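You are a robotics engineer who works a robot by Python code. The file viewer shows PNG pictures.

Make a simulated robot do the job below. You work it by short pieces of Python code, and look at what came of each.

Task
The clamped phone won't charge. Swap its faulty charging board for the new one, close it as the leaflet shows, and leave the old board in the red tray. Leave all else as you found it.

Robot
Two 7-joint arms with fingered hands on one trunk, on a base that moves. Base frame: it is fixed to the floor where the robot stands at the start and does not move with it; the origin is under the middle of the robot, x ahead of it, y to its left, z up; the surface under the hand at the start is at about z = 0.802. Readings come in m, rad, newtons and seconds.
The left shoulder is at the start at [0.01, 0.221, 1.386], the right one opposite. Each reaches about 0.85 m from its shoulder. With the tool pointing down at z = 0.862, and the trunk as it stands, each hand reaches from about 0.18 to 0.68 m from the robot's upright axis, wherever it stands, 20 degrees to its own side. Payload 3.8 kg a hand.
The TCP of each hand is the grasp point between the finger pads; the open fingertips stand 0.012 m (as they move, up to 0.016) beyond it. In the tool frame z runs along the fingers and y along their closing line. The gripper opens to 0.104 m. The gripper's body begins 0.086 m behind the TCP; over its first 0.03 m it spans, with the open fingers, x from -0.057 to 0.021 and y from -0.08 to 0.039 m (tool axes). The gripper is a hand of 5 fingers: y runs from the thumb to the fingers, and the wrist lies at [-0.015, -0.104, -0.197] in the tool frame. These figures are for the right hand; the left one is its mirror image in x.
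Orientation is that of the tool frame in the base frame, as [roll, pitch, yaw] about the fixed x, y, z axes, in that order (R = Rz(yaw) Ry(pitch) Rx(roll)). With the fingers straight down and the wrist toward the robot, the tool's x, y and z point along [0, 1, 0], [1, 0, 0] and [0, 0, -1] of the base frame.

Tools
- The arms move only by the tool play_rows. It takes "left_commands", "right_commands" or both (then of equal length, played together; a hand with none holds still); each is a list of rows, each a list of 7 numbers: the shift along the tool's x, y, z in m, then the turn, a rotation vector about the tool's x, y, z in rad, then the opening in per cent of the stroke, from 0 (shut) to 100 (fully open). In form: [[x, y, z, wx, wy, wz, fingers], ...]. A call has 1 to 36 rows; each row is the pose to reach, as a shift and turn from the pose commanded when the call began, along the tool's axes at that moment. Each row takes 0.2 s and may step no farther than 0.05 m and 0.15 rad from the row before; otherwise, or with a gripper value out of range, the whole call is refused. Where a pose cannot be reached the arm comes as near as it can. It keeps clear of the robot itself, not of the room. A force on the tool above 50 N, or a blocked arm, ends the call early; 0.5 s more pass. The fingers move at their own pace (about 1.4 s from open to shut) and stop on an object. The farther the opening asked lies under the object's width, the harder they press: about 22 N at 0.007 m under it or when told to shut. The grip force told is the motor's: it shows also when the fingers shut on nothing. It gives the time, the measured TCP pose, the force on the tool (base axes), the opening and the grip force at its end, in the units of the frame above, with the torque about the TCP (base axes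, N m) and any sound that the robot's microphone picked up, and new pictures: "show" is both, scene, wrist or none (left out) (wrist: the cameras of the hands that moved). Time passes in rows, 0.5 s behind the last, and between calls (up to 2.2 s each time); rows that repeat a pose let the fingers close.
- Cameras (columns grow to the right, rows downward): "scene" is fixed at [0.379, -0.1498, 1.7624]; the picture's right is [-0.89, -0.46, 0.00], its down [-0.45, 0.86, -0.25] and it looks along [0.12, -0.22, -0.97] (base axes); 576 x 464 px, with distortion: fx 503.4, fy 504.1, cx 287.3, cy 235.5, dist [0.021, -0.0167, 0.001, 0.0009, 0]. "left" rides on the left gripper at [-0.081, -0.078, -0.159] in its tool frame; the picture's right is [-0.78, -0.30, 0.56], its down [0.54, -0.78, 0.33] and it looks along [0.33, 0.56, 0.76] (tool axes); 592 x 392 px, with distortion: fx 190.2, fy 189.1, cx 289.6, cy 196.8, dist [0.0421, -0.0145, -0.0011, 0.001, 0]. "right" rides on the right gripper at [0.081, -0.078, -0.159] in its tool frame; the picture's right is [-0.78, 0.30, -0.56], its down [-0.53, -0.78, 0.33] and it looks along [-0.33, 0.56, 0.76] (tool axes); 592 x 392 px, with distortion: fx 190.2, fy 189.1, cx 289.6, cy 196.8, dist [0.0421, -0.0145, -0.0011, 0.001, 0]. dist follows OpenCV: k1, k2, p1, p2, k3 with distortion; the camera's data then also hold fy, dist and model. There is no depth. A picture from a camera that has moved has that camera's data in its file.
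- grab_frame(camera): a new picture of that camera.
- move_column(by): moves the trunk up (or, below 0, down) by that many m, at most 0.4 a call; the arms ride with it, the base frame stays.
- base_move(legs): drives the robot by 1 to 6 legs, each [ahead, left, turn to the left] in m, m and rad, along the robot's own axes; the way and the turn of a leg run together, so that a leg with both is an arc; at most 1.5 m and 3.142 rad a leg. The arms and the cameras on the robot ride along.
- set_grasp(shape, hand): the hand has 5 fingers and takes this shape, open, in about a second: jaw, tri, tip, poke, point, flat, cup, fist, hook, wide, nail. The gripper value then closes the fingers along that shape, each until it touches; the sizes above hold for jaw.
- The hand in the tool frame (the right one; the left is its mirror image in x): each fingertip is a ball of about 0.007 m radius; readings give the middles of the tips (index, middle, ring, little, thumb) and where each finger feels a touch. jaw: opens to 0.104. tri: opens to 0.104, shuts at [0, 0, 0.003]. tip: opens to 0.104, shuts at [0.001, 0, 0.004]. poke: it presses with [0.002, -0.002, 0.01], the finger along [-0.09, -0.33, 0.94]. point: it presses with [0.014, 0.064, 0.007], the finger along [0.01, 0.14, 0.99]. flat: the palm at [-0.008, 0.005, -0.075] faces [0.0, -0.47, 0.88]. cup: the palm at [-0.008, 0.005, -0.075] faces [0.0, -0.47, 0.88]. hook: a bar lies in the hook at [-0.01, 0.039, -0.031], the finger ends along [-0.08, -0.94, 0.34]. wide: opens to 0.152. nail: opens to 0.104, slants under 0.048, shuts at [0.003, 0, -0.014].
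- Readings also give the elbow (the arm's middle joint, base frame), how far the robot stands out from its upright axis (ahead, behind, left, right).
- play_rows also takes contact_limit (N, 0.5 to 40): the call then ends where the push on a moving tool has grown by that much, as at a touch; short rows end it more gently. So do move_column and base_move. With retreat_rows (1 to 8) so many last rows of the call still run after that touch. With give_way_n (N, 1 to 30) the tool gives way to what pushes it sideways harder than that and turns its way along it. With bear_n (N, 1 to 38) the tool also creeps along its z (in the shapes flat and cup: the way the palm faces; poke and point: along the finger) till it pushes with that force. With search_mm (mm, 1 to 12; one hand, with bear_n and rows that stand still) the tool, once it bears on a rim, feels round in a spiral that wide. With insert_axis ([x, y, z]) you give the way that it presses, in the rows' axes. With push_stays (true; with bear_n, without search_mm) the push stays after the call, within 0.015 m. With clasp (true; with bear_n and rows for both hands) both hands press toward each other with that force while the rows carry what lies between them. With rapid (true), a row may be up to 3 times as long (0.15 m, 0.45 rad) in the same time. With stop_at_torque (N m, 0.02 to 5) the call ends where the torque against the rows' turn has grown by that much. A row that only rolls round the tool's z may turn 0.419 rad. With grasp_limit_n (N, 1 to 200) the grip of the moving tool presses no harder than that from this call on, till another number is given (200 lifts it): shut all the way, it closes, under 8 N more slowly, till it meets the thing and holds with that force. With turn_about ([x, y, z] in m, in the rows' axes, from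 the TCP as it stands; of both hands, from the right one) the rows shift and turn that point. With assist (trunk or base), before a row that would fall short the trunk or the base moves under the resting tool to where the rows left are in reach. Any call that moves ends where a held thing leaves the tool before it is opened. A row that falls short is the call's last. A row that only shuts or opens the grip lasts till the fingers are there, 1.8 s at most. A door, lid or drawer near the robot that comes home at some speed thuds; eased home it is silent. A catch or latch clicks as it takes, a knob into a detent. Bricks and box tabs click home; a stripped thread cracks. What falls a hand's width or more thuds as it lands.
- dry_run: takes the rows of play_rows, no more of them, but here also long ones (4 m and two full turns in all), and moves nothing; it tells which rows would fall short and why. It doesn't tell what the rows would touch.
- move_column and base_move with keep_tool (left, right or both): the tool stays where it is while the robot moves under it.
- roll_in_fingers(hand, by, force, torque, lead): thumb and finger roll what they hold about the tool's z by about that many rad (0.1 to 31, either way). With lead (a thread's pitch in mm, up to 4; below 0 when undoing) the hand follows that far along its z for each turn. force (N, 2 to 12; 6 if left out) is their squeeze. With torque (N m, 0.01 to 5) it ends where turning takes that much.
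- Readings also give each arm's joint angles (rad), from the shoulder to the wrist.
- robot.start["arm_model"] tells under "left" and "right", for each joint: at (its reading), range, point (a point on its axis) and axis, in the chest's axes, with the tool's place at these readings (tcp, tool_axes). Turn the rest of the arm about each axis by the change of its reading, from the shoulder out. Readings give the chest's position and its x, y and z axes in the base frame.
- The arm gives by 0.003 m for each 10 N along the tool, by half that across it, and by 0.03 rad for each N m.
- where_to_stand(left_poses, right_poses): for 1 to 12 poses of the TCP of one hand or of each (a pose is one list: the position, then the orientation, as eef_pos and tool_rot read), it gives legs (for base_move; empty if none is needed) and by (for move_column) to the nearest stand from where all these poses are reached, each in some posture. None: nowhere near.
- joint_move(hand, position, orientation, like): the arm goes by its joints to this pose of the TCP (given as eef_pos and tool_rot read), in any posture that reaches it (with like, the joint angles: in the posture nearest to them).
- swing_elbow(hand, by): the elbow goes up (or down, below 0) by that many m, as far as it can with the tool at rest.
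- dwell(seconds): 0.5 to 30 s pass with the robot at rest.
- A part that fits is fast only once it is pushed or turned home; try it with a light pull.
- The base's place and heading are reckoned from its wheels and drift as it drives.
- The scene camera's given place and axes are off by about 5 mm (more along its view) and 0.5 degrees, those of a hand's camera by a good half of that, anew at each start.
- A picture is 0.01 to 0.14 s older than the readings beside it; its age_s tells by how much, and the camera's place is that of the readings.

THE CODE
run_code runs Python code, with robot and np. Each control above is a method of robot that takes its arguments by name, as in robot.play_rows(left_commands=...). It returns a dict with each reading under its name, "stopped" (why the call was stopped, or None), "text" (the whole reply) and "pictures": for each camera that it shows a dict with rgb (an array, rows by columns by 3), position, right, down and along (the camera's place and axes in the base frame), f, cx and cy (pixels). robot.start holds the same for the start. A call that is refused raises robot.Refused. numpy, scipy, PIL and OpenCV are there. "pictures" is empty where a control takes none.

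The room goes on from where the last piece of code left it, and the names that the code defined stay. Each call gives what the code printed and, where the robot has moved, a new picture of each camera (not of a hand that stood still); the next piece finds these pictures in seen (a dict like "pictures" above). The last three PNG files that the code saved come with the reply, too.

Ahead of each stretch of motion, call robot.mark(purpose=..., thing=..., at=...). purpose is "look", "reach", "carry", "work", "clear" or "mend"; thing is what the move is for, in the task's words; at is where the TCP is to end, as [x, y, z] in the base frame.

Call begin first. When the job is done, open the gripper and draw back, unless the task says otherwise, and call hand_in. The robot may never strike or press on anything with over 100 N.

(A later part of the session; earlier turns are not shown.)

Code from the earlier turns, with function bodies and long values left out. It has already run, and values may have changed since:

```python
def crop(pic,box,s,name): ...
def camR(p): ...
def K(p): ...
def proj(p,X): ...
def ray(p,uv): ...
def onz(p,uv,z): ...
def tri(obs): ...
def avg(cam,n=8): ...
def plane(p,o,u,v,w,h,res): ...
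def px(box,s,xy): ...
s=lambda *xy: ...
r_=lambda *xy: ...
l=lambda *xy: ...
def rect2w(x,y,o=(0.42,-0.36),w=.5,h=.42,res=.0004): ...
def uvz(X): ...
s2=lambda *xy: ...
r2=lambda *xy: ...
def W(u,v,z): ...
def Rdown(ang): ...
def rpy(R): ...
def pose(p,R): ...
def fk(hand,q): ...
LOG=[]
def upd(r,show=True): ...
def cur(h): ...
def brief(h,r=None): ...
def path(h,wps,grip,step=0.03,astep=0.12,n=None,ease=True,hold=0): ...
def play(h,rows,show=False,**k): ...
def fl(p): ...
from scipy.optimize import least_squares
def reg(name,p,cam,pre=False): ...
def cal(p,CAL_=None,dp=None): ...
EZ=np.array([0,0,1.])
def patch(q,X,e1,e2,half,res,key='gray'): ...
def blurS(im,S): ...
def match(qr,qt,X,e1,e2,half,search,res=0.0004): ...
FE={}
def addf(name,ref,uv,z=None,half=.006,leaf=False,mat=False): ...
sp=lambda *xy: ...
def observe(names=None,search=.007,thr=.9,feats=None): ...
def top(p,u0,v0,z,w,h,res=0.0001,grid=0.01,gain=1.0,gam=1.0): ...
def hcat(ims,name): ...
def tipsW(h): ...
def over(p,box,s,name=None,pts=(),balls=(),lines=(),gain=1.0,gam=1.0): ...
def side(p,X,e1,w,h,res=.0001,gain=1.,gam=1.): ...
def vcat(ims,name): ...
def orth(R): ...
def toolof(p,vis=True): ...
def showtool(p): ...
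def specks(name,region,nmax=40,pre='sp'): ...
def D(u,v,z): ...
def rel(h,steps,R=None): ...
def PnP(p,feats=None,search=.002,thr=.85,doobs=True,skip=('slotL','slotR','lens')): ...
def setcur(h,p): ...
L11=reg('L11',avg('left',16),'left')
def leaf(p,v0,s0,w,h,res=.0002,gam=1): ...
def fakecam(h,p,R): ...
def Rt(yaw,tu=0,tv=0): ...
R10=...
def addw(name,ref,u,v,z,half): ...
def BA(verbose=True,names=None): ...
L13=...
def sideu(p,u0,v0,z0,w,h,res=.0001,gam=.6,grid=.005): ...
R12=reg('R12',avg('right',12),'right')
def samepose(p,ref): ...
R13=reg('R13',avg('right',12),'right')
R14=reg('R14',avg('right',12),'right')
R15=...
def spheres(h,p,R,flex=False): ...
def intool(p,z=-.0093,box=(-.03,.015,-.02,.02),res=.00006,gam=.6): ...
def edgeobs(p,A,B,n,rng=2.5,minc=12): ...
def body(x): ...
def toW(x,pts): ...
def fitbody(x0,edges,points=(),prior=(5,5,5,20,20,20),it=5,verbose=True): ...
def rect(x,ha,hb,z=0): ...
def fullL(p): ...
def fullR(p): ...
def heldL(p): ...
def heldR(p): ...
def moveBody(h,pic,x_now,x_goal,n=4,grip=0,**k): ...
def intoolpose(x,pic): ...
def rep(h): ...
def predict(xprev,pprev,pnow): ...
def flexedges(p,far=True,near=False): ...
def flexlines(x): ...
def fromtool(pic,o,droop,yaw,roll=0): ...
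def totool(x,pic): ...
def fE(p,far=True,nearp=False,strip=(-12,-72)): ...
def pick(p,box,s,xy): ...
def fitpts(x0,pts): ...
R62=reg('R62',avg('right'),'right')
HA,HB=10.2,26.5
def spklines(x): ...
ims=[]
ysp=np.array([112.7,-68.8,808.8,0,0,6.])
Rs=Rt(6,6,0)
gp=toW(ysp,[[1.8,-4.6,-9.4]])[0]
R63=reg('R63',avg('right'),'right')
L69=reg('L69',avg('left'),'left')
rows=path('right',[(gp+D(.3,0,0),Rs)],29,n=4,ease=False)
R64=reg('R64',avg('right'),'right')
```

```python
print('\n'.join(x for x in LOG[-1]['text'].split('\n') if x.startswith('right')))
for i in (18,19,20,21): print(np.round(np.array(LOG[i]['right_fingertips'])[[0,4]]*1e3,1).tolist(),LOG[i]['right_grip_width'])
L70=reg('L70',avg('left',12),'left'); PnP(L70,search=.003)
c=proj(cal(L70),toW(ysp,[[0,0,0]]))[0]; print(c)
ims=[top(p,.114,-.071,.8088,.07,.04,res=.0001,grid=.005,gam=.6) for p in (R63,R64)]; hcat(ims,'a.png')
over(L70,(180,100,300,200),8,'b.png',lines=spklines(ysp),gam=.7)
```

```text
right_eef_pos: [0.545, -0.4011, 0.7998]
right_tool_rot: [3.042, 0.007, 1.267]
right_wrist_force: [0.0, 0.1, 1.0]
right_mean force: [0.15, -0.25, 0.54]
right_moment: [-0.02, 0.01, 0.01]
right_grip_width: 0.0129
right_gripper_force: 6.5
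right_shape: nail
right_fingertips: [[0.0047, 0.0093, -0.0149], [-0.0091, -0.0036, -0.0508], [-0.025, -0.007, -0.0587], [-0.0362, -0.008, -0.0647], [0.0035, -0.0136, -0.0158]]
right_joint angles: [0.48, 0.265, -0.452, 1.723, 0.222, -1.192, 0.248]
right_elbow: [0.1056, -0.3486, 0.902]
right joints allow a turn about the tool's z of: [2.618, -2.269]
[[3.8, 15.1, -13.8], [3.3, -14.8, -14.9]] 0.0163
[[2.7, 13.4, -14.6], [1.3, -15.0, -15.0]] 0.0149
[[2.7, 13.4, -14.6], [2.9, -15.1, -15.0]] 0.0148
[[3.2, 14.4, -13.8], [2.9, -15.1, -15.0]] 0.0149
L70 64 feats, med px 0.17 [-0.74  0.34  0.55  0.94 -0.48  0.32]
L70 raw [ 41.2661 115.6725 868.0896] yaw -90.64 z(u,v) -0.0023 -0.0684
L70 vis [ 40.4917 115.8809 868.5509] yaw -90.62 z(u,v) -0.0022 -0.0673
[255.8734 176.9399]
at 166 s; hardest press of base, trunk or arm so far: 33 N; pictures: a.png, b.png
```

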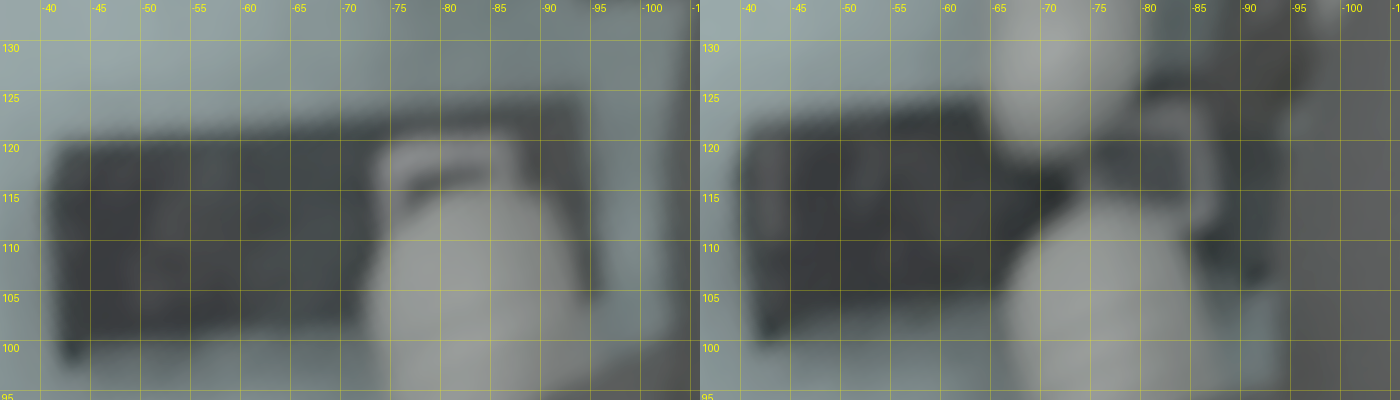

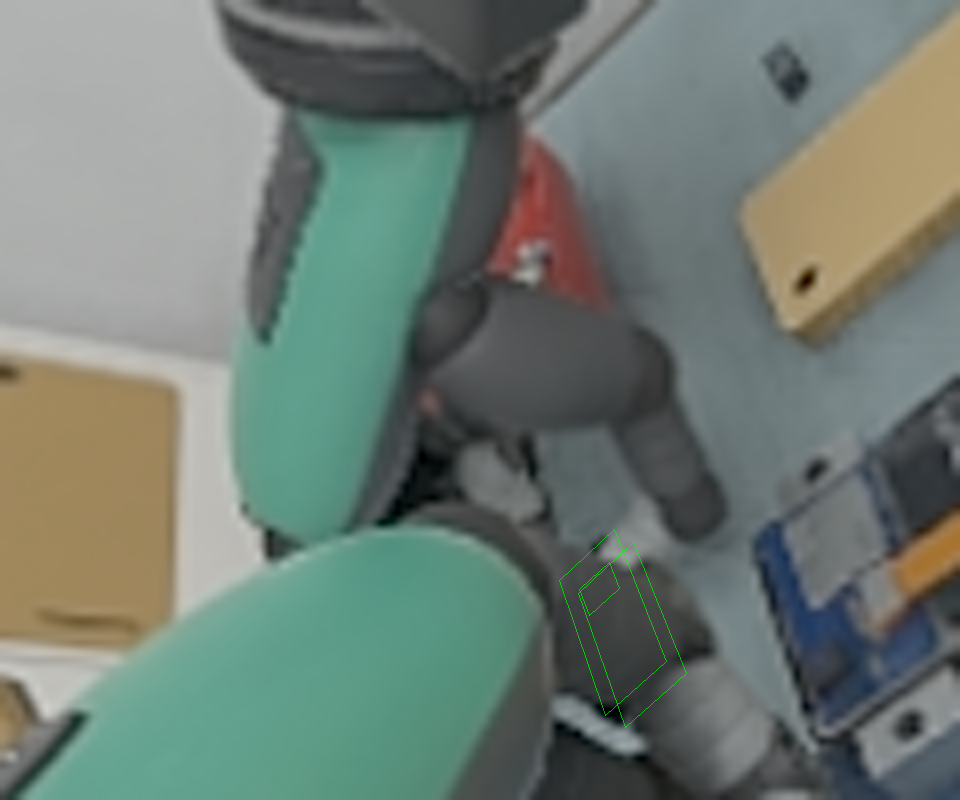

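```python
r=robot.grab_frame(camera='right'); print([k for k in r.keys()]); print(r.get('text','')[:1500])
R65=reg('R65',avg('right'),'right'); PnP(R65,search=.003)
ims=[top(p,.114,-.071,.8088,.07,.04,res=.0001,grid=.005,gam=.6) for p in (R64,R65)]; hcat(ims,'a.png')
```

```text
['stopped', 'text', 'taken', 'pictures']
taken
R65 26 feats, med px 0.10 [-0.18  0.25 -0.01  0.13 -0.48  0.29]
R65 raw [115.5184 -73.637  799.5952] yaw 6.01 z(u,v) 0.1016 0.0024
R65 vis [115.3331 -73.4081 799.6012] yaw 6.02 z(u,v) 0.1020 0.0027
at 166 s; hardest press of base, trunk or arm so far: 33 N; pictures: a.png
```

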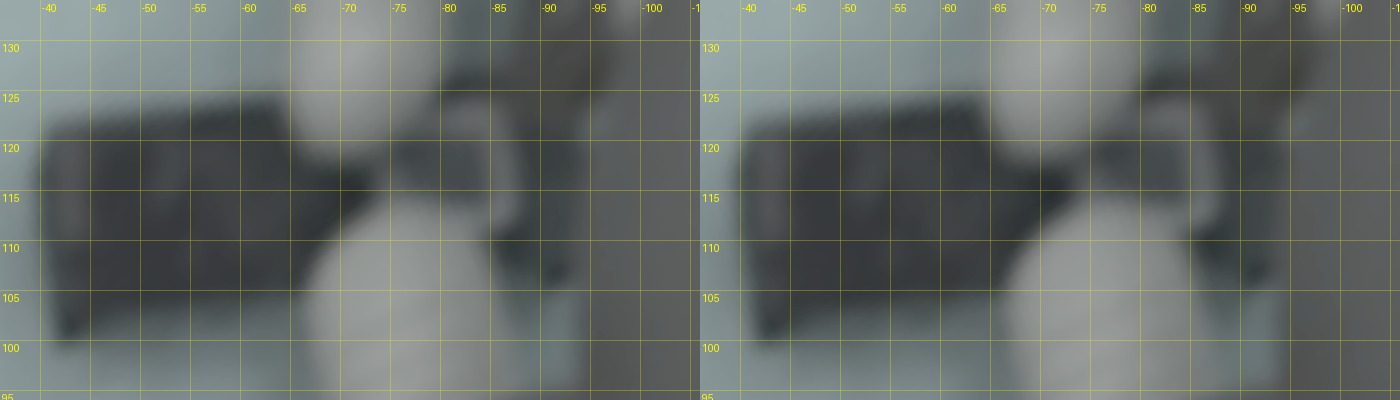

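```python
setcur('right',R65)
robot.mark(purpose='mend',thing='speaker',at=fl(W(.1165,-.0728,.798)))
r=play('right',rel('right',[(0,0,0,28)])); rep('right')
R66=reg('R66',avg('right'),'right'); PnP(R66,search=.003)
ims=[top(p,.114,-.071,.8088,.07,.04,res=.0001,grid=.005,gam=.6) for p in (R63,R66)]; hcat(ims,'a.png')
```

```text
right uvz [ 0.1152 -0.0723  0.7998] yaw 6.03 z-axis(u,v) 0.1016 0.0037 F [-1.0, 0.3, -0.3] w 0.0321 gf 0.1 elbow [-0.3089 -0.1986  0.902 ] stop None
 tips [[2.2, 21.6, -12.8], [2.5, -23.1, -14.7]] touch [] gf 0.1 mean F [0.31, 0.08, 0.51] []
R66 25 feats, med px 0.09 [-0.11  0.25  0.05  0.01 -0.61  0.28]
R66 raw [115.442  -73.6918 799.6126] yaw 6.00 z(u,v) 0.1017 0.0023
R66 vis [115.3499 -73.4418 799.7046] yaw 6.02 z(u,v) 0.1023 0.0026
at 167 s; hardest press of base, trunk or arm so far: 33 N; pictures: scene, right, a.png
```

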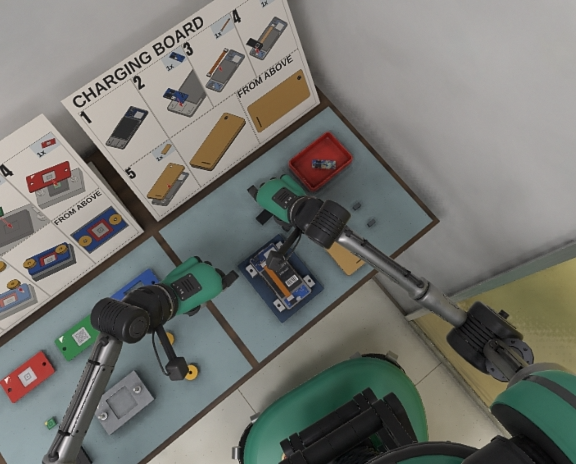

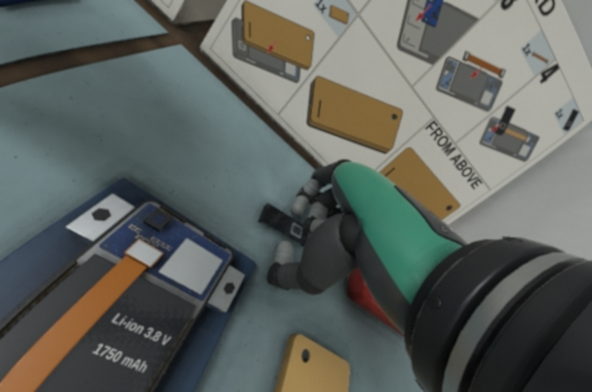

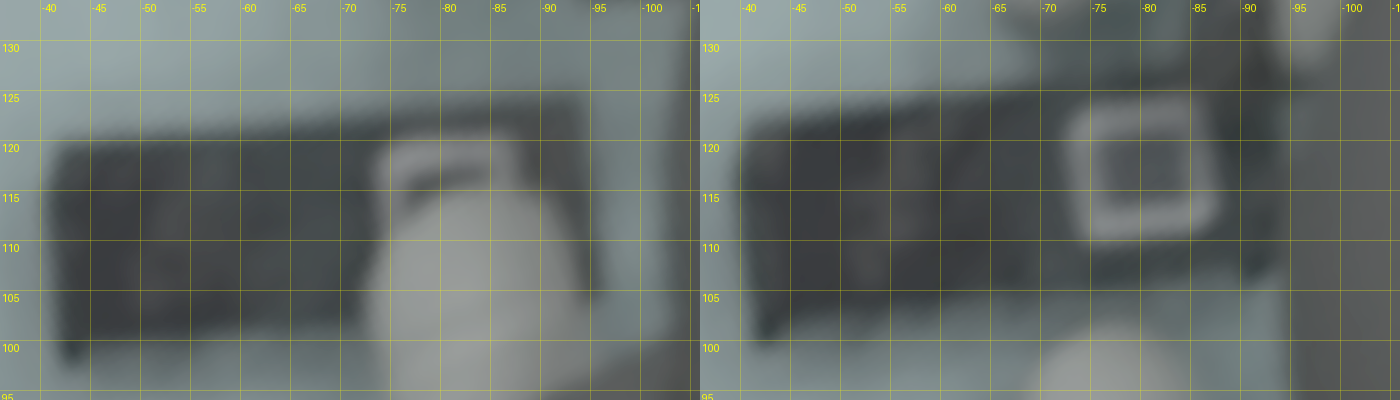

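```python
setcur('right',R66)
ysp=np.array([115.5,-67.9,808.8,0,0,7.]); Rs=Rt(7,4.5,0)
gp=toW(ysp,[[1.6,-4.4,-10.8]])[0]; print(uvz(gp))
r=play('right',path('right',[(gp,Rs)],28,n=2,ease=False)); rep('right')
r=play('right',rel('right',[(0,0,0,0)]),grasp_limit_n=6); rep('right')
R67=reg('R67',avg('right'),'right'); PnP(R67,search=.003)
hcat([over(R67,(230,180,350,290),7,lines=spklines(ysp),gam=.7),over(R15,(230,180,350,290),7,gam=.7)],'a.png')
```

```text
[[ 0.1176 -0.0721  0.798 ]]
right uvz [ 0.1177 -0.0714  0.7981] yaw 6.95 z-axis(u,v) 0.0769 0.0013 F [-0.4, 0.0, 1.2] w 0.0312 gf 0.1 elbow [-0.2996 -0.1976  0.9039] stop None
 tips [[2.0, 21.3, -14.4], [2.5, -23.1, -14.7]] touch [] gf 0.1 mean F None []
right uvz [ 0.1168 -0.071   0.799 ] yaw 6.95 z-axis(u,v) 0.0769 0.0013 F [-0.4, 0.5, 3.3] w 0.0145 gf 4.7 elbow [-0.2996 -0.1976  0.9039] stop None
 tips [[3.6, 14.1, -13.8], [2.2, -16.2, -15.9]] touch [[0.0011, 0.0092, -0.0087], [0.003, -0.0112, -0.0106]] gf 4.7 mean F [-0.09, -0.05, 0.78] []
R67 26 feats, med px 0.10 [-0.37  0.74  0.48  0.47 -0.31 -0.74]
R67 raw [117.7628 -72.6345 798.7939] yaw 7.09 z(u,v) 0.0753 0.0020
R67 vis [117.0908 -72.0882 799.2465] yaw 7.04 z(u,v) 0.0754 0.0025
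at 169 s; hardest press of base, trunk or arm so far: 33 N; pictures: scene, right, a.png
```

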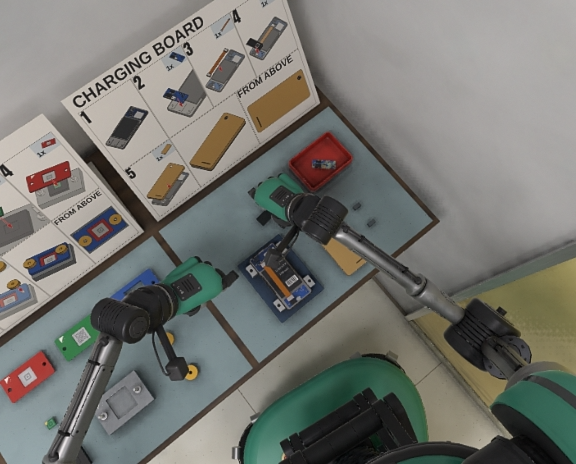

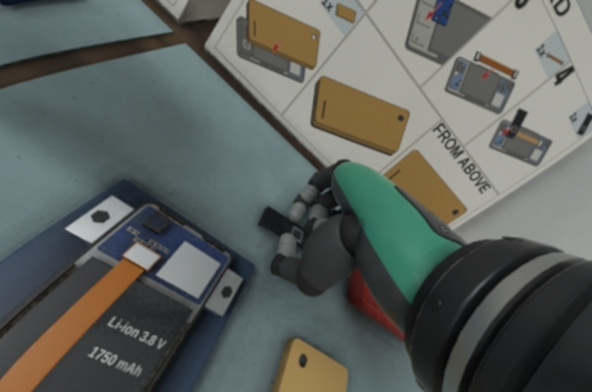

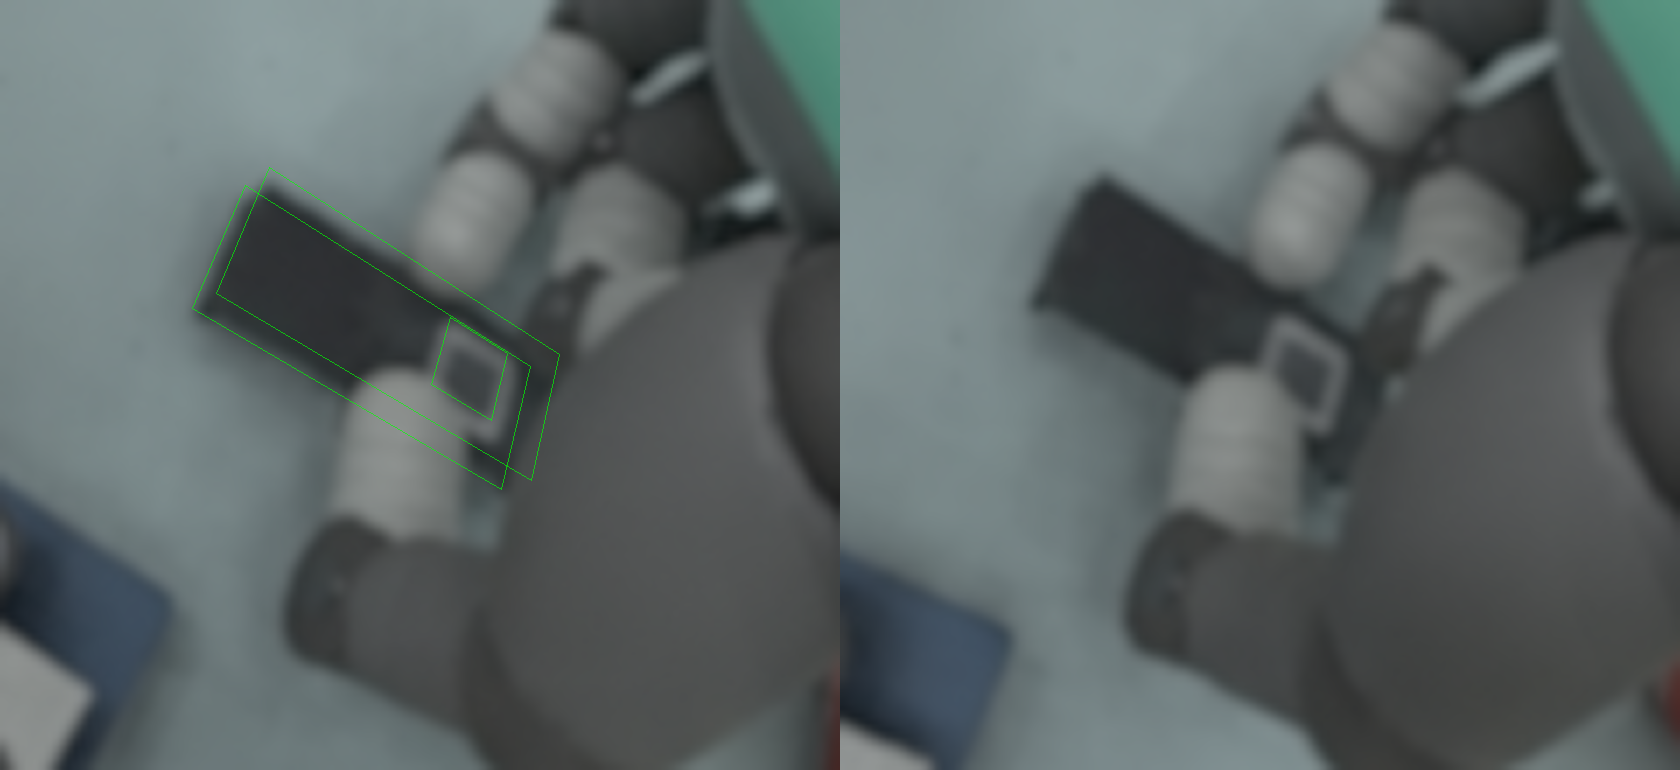

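```python
setcur('right',R67); p0,R0=cur('right')
Rs=Rt(-.45,4.5,0); tg=W(-.0497,-.0083,.836)
robot.mark(purpose='carry',thing='speaker',at=fl(W(-.0497,-.0083,.825)))
rows=path('right',[(p0+EZ*.016,R0),(W(.105,-.068,.847),Rt(6,4.5,0)),(W(.04,-.042,.862),Rt(3,4.5,0)),(W(-.035,-.013,.856),Rs),(tg,Rs)],0,step=.02)
print(len(rows)); r=play('right',rows); rep('right')
R68=reg('R68',avg('right'),'right'); PnP(R68,search=.003)
L71=reg('L71',avg('left',12),'left'); PnP(L71,search=.003)
ysp=np.array([114.7,-68.0,808.8,0,0,7.])
yp=predict(ysp,R67,R68); print(np.round(yp,2))
hcat([over(R68,(230,180,350,290),7,lines=spklines(yp)[:2],gam=.7),over(L71,(300,95,390,175),9.6,lines=spklines(yp)[:2],gam=.7)],'a.png')
```

```text
14
right uvz [-0.0495 -0.0074  0.8352] yaw -0.25 z-axis(u,v) 0.0795 -0.0013 F [-0.3, 0.2, 0.1] w 0.0116 gf 4.9 elbow [-0.4108 -0.1952  0.8757] stop None
 tips [[2.5, 12.1, -12.9], [3.0, -16.0, -14.7]] touch [[0.0006, 0.0079, -0.0087], [0.0055, -0.0121, -0.0079]] gf 4.9 mean F None []
R68 65 feats, med px 0.14 [ 0.16 -0.62  0.66  1.35  0.39 -0.36]
R68 raw [-50.4515  -7.2736 835.1529] yaw -0.19 z(u,v) 0.0814 -0.0036
R68 vis [-50.2221  -7.6469 835.6507] yaw -0.22 z(u,v) 0.0805 -0.0025
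L71 57 feats, med px 0.15 [-0.96  0.27  0.47  0.96 -1.16  0.66]
L71 raw [ 41.2288 115.7411 868.1044] yaw -90.64 z(u,v) -0.0022 -0.0685
L71 vis [ 40.4094 115.8749 868.5028] yaw -90.61 z(u,v) -0.0015 -0.0672
[-52.13  -3.33 845.21   0.26  -0.31  -0.24]
at 172 s; hardest press of base, trunk or arm so far: 33 N; pictures: scene, right, a.png
```

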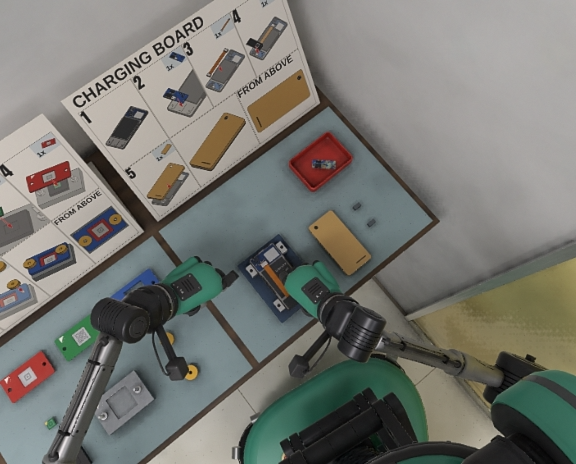

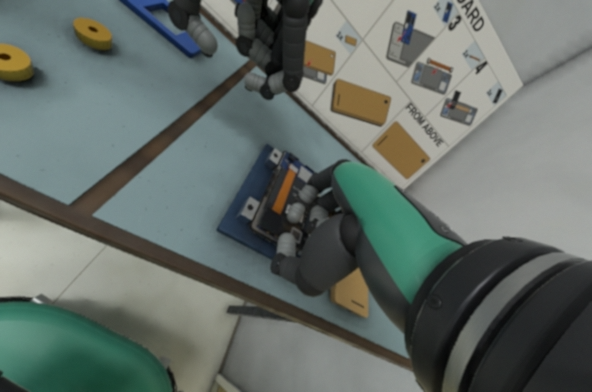

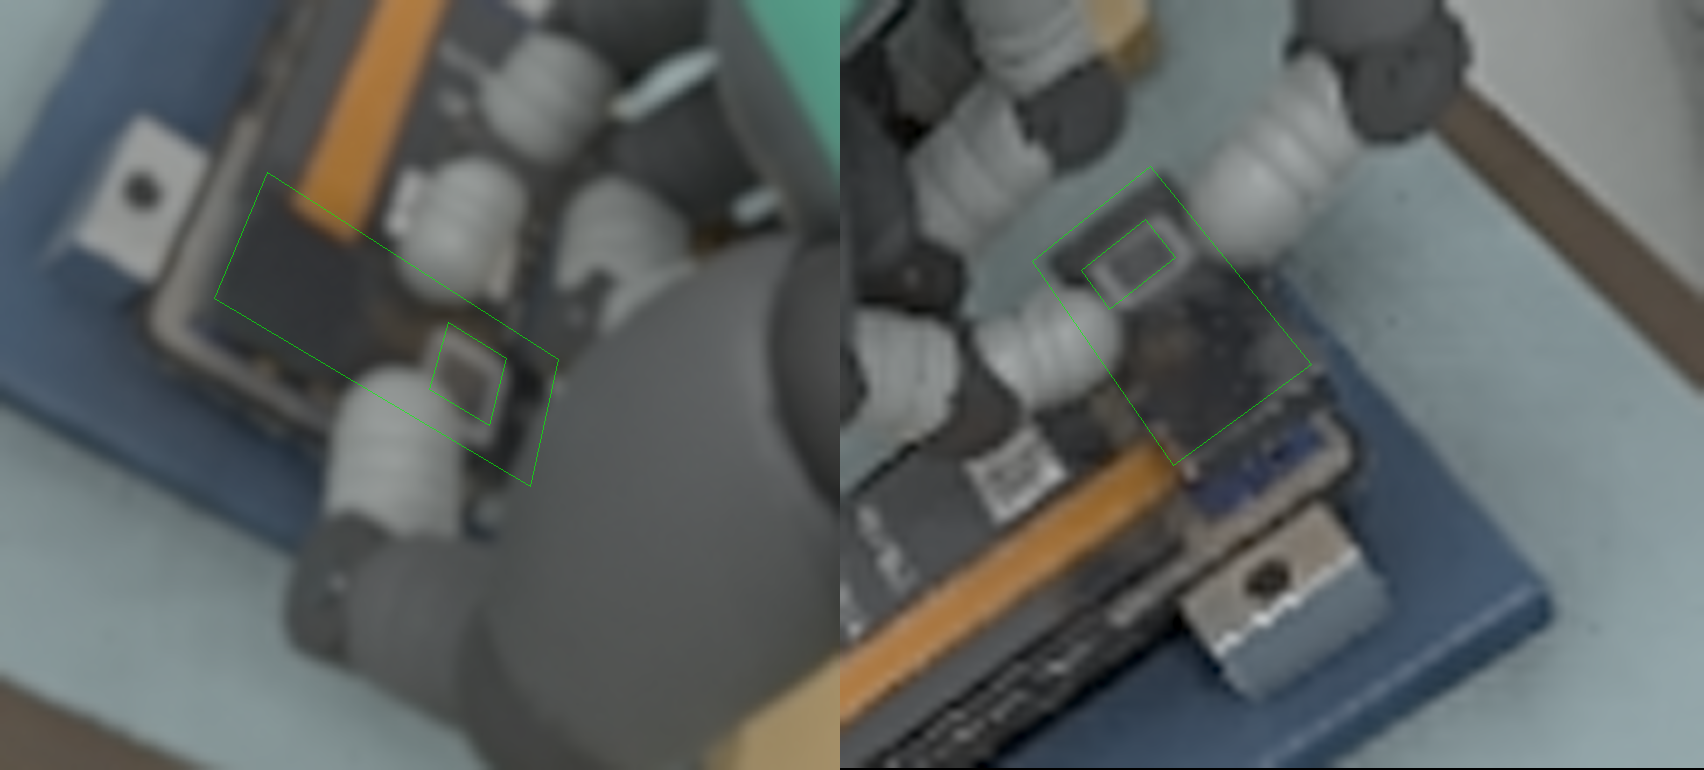

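```python
R68['rgb']=avg('right',30)['rgb']; R68['gray']=np.asarray(R68['rgb'],np.float32).mean(2)
L71['rgb']=avg('left',30)['rgb']; L71['gray']=np.asarray(L71['rgb'],np.float32).mean(2)
def enh(p,box,s,lo=25,hi=130,lines=(),pts=()):
    q=dict(p); q['rgb']=np.clip((np.asarray(p['rgb'],float)-lo)/(hi-lo),0,1)*255; return over(q,box,s,lines=lines,pts=pts)
bR=(250,195,320,260); bL=(313,105,360,155)
hcat([enh(R68,bR,13),enh(L71,bL,17)],'a.png')
hcat([enh(R13,bR,13),enh(R14,bR,13)],'b.png')
```

```text
at 172 s; hardest press of base, trunk or arm so far: 33 N; pictures: a.png, b.png
```

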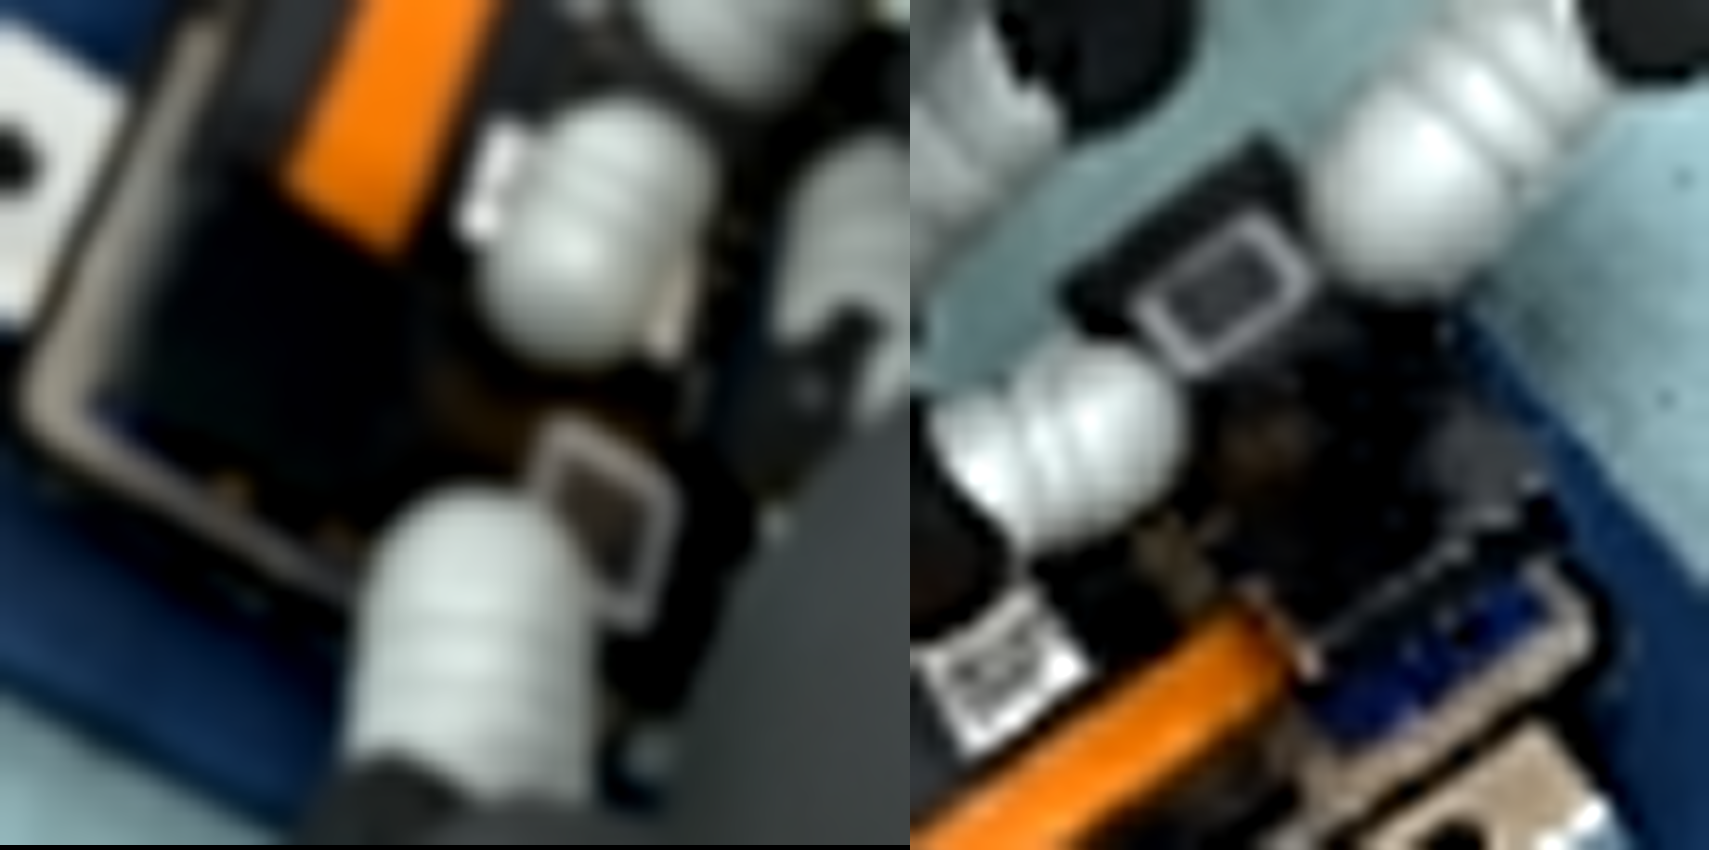

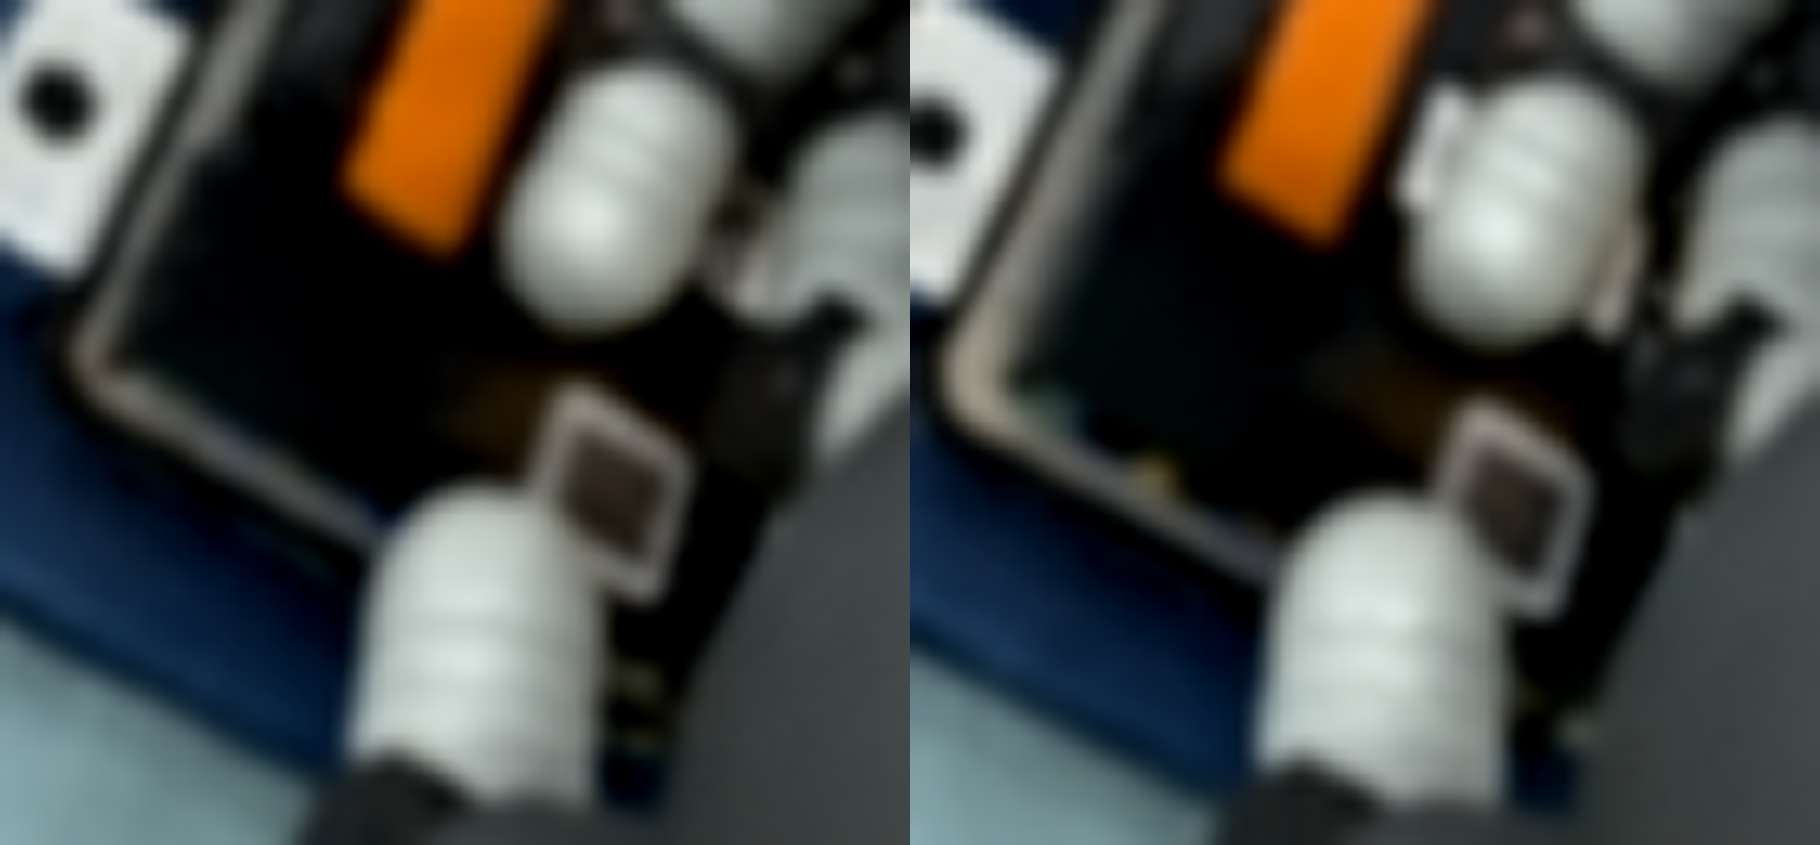

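```python
RO=-12.2
def ringE(p,sides='abcd',r=6.45):
    S={'a':((r,RO-3.5,0),(r,RO+3.5,0)),'b':((-r,RO-3.5,0),(-r,RO+3.5,0)),'c':((-3.5,RO-r,0),(3.5,RO-r,0)),'d':((-3.5,RO+r,0),(3.5,RO+r,0))}
    return [(p,S[k][0],S[k][1],4) for k in sides]
Es=[(L11,(HA,-22,0),(HA,22,0),12),(L11,(-7,-HB,0),(7,-HB,0),5),(R13,(HA,7,0),(HA,14,0),4),(R12,(HA,7,0),(HA,14,0),4)]
P=[(R13,[[0,RO,0]],pick(R13,bR,13,(612,492)),.15),(L11,[[0,RO,0]],FE['ring']['obs']['L11'],.1),(L13,[[0,RO,0]],FE['ring']['obs']['L13'],.1),(R12,[[0,RO,0]],FE['ring']['obs']['R12'],.1),(R10,[[0,RO,0]],FE['ring']['obs']['R10'],.1)]
ys=fitbody([-50.9,-3.7,834.3,0,0,-.5],Es,points=P,prior=(5,5,5,.05,.05,.1))
E=[(L71,(-7,-HB,0),(7,-HB,0),6),(L71,(-HA,8,0),(-HA,22,0),5),(L71,(HA,-25,0),(HA,-21,0),3),(R68,(HA,10,0),(HA,17,0),4)]
P=[(R68,[[0,RO,0]],pick(R68,bR,13,(600,522)),.15),(L71,[[0,RO,0]],pick(L71,bL,17,(313,296)),.12),(L71,[[HA,-HB,0]],pick(L71,bL,17,(143,290)),.4),(L71,[[-HA,-HB,0]],pick(L71,bL,17,(357,124)),.4),(L71,[[HA,HB,0]],pick(L71,bL,17,(395,655)),.5),(L71,[[-HA,HB,0]],pick(L71,bL,17,(638,482)),.5)]
ya=fitbody(yp+np.array([0,0,-1.5,0,0,0]),E,points=P,prior=(5,5,5,5,5,5))
print(np.round(ya-ys,2))
hcat([enh(R68,bR,13,lines=spklines(ya)[:2]),enh(L71,bL,17,lines=spklines(ya))],'a.png')
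print(uvz(tri([(R68,pick(R68,bR,13,(600,522))),(L71,pick(L71,bL,17,(313,296)))])[0]) if 0 else '')
```

```text
pose [-50.87  -3.86 834.22  -0.01   0.    -0.51] +- [0.05 0.1  0.11 0.05 0.05 0.09]
  res [-0.37, -0.87, 0.39, 0.23, -0.27, -0.45, -0.0, 0.12, 0.31]
pose [-54.72  -3.1  845.46   3.2   -2.9    2.57] +- [0.11 0.22 0.22 0.54 1.97 0.33]
  res [-0.06, 0.22, -0.13, -0.04, -0.05, -0.6, -0.01, -0.09, -0.47, -0.54]
[-3.85  0.76 11.24  3.21 -2.9   3.08]
at 172 s; hardest press of base, trunk or arm so far: 33 N; pictures: a.png
```

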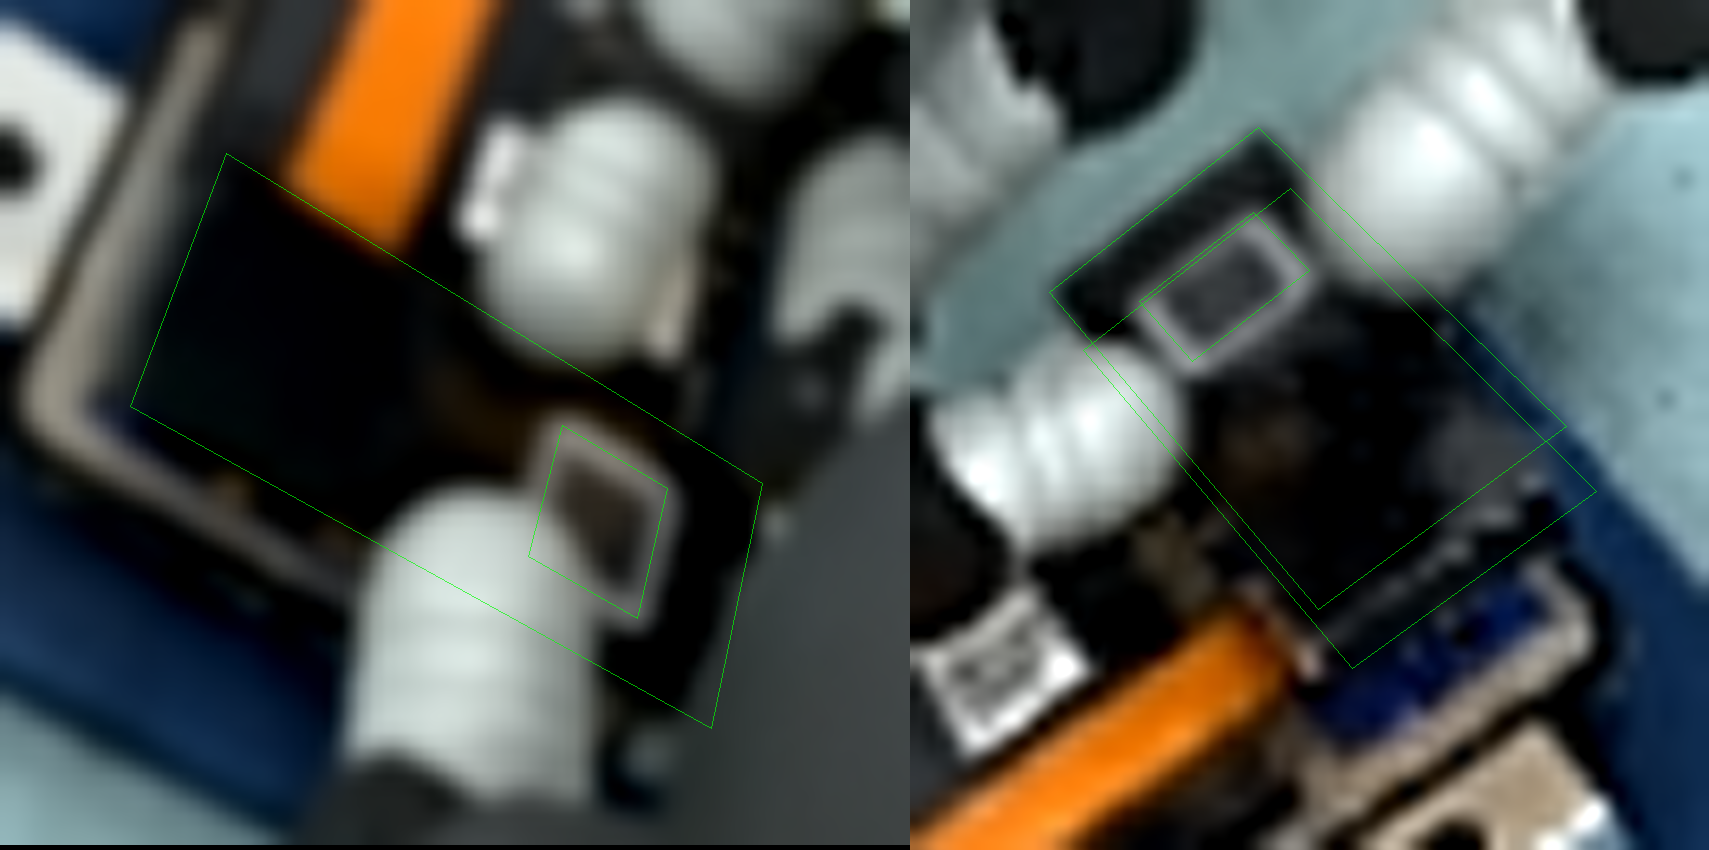

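```python
def fitpl(x0,pts,lns,prior=(5,5,5,5,5,5)):
    x0=np.array(x0,float)
    def res(y):
        r=[(proj(cal(p),toW(y,P_))[0]-uv)/sg for p,P_,uv,sg in pts]
        for p,a,b,uv,sg in lns:
            A,B=proj(cal(p),toW(y,[a,b])); d=(B-A)/np.linalg.norm(B-A); r.append([((uv-A)@np.array([-d[1],d[0]]))/sg])
        return np.r_[np.concatenate(r),(y-x0)/np.array(prior)]
    s_=least_squares(res,x0); print(np.round(s_.x,2),'+-',np.round(np.sqrt(np.diag(np.linalg.inv(s_.jac.T@s_.jac))),2)); print(np.round(s_.fun,1)); return s_.x
P=[(R68,[[0,RO,0]],pick(R68,bR,13,(600,522)),.15),(L71,[[0,RO,0]],pick(L71,bL,17,(313,296)),.12),(L71,[[HA,-HB,0]],pick(L71,bL,17,(143,290)),.4),(L71,[[-HA,-HB,0]],pick(L71,bL,17,(357,124)),.4)]
Ln=[(R68,(HA,5,0),(HA,20,0),pick(R68,bR,13,(295,200)),.25),(R68,(HA,5,0),(HA,20,0),pick(R68,bR,13,(385,253)),.25),
    (L71,(-HA,HB,0),(HA,HB,0),pick(L71,bL,17,(430,635)),.4),(L71,(-HA,HB,0),(HA,HB,0),pick(L71,bL,17,(590,525)),.4),
    (L71,(-HA,5,0),(-HA,HB,0),pick(L71,bL,17,(545,355)),.5),(L71,(-HA,5,0),(-HA,HB,0),pick(L71,bL,17,(635,465)),.4),
    (L71,(HA,5,0),(HA,HB,0),pick(L71,bL,17,(355,588)),.4),(L71,(HA,5,0),(HA,HB,0),pick(L71,bL,17,(400,648)),.4)]
ya=fitpl(yp+np.array([0,0,-1.5,0,0,0]),P,Ln)
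print(np.round(ya-ys,2))
hcat([enh(R68,bR,13,lines=spklines(ya)[:2]),enh(L71,bL,17,lines=spklines(ya))],'a.png')
# same picks on the seated picture as a check
print([np.round(x,2) for x in (proj(cal(R13),toW(ys,[[HA,8,0],[HA,16,0]]))-np.array(bR[:2])+.5)*13-.5])
```

```text
[-53.76  -3.47 843.65  -0.81  -2.67   0.14] +- [0.11 0.21 0.23 0.6  1.91 0.4 ]
[-1.3  0.2 -0.6 -0.4 -0.7 -0.6 -0.9  0.   0.   0.6 -0.5 -0.6 -0.2  0.  -0.3 -0.6 -0.3 -0.  -0.  -0.2 -0.5  0.1]
[-2.89  0.39  9.43 -0.8  -2.67  0.65]
[array([439.41, 244.45]), array([354.05, 189.67])]
at 172 s; hardest press of base, trunk or arm so far: 33 N; pictures: a.png
```

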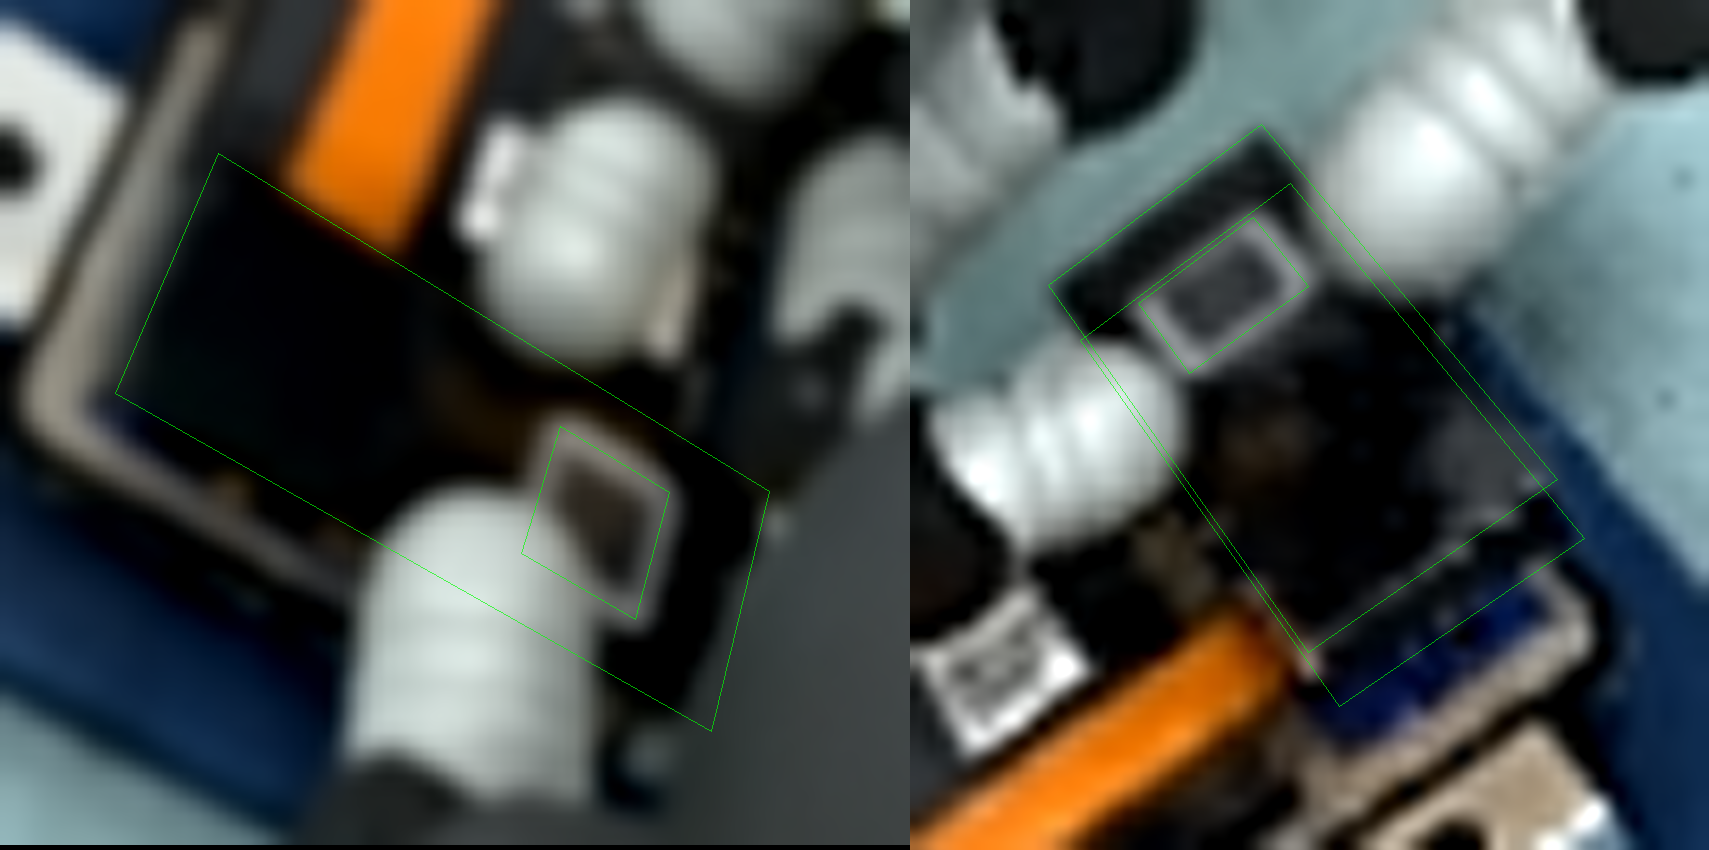

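```python
setcur('right',R68)
robot.mark(purpose='carry',thing='speaker',at=fl(W(-.0473,-.008,.8262)))
r=play('right',rel('right',[(1.6,-.2,-1,0,-.35),(2.8,-.4,-3,0,-.6),(2.9,-.4,-5,0,-.6),(2.9,-.4,-6.3,0,-.6)])); rep('right')
R69=reg('R69',avg('right',20),'right'); PnP(R69,search=.003)
L72=reg('L72',avg('left',20),'left'); PnP(L72,search=.003)
yb=predict(ya,R68,R69); print(np.round(yb,2),np.round(yb-ys,2))
hcat([enh(R69,bR,13,lines=spklines(yb)[:2]),enh(L72,bL,17,lines=spklines(yb)[:2])],'a.png')
hcat([enh(R69,bR,13),enh(L72,bL,17)],'b.png')
```

```text
right uvz [-0.0479 -0.0068  0.8291] yaw -0.93 z-axis(u,v) 0.0805 -0.0033 F [-0.4, -0.3, 0.5] w 0.0116 gf 5.2 elbow [-0.4077 -0.1977  0.8752] stop None
 tips [[2.5, 12.1, -12.9], [3.0, -16.0, -14.7]] touch [[0.0011, 0.0082, -0.0085], [0.0051, -0.012, -0.0081]] gf 5.2 mean F None []
R69 66 feats, med px 0.15 [-0.4  -0.49  0.58 -0.32  0.8  -0.28]
R69 raw [-46.7365  -7.4269 827.8113] yaw -0.99 z(u,v) 0.0816 -0.0027
R69 vis [-47.0247  -8.1551 828.3903] yaw -1.00 z(u,v) 0.0810 -0.0033
L72 57 feats, med px 0.13 [-1.    0.28  0.45  0.96 -1.27  0.75]
L72 raw [ 41.2571 115.6613 868.0915] yaw -90.65 z(u,v) -0.0023 -0.0684
L72 vis [ 40.4157 115.7952 868.4767] yaw -90.61 z(u,v) -0.0014 -0.0670
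[-50.51  -3.93 836.39  -0.79  -2.7   -0.64] [ 0.36 -0.07  2.17 -0.78 -2.7  -0.13]
at 173 s; hardest press of base, trunk or arm so far: 33 N; pictures: scene, right, a.png, b.png
```

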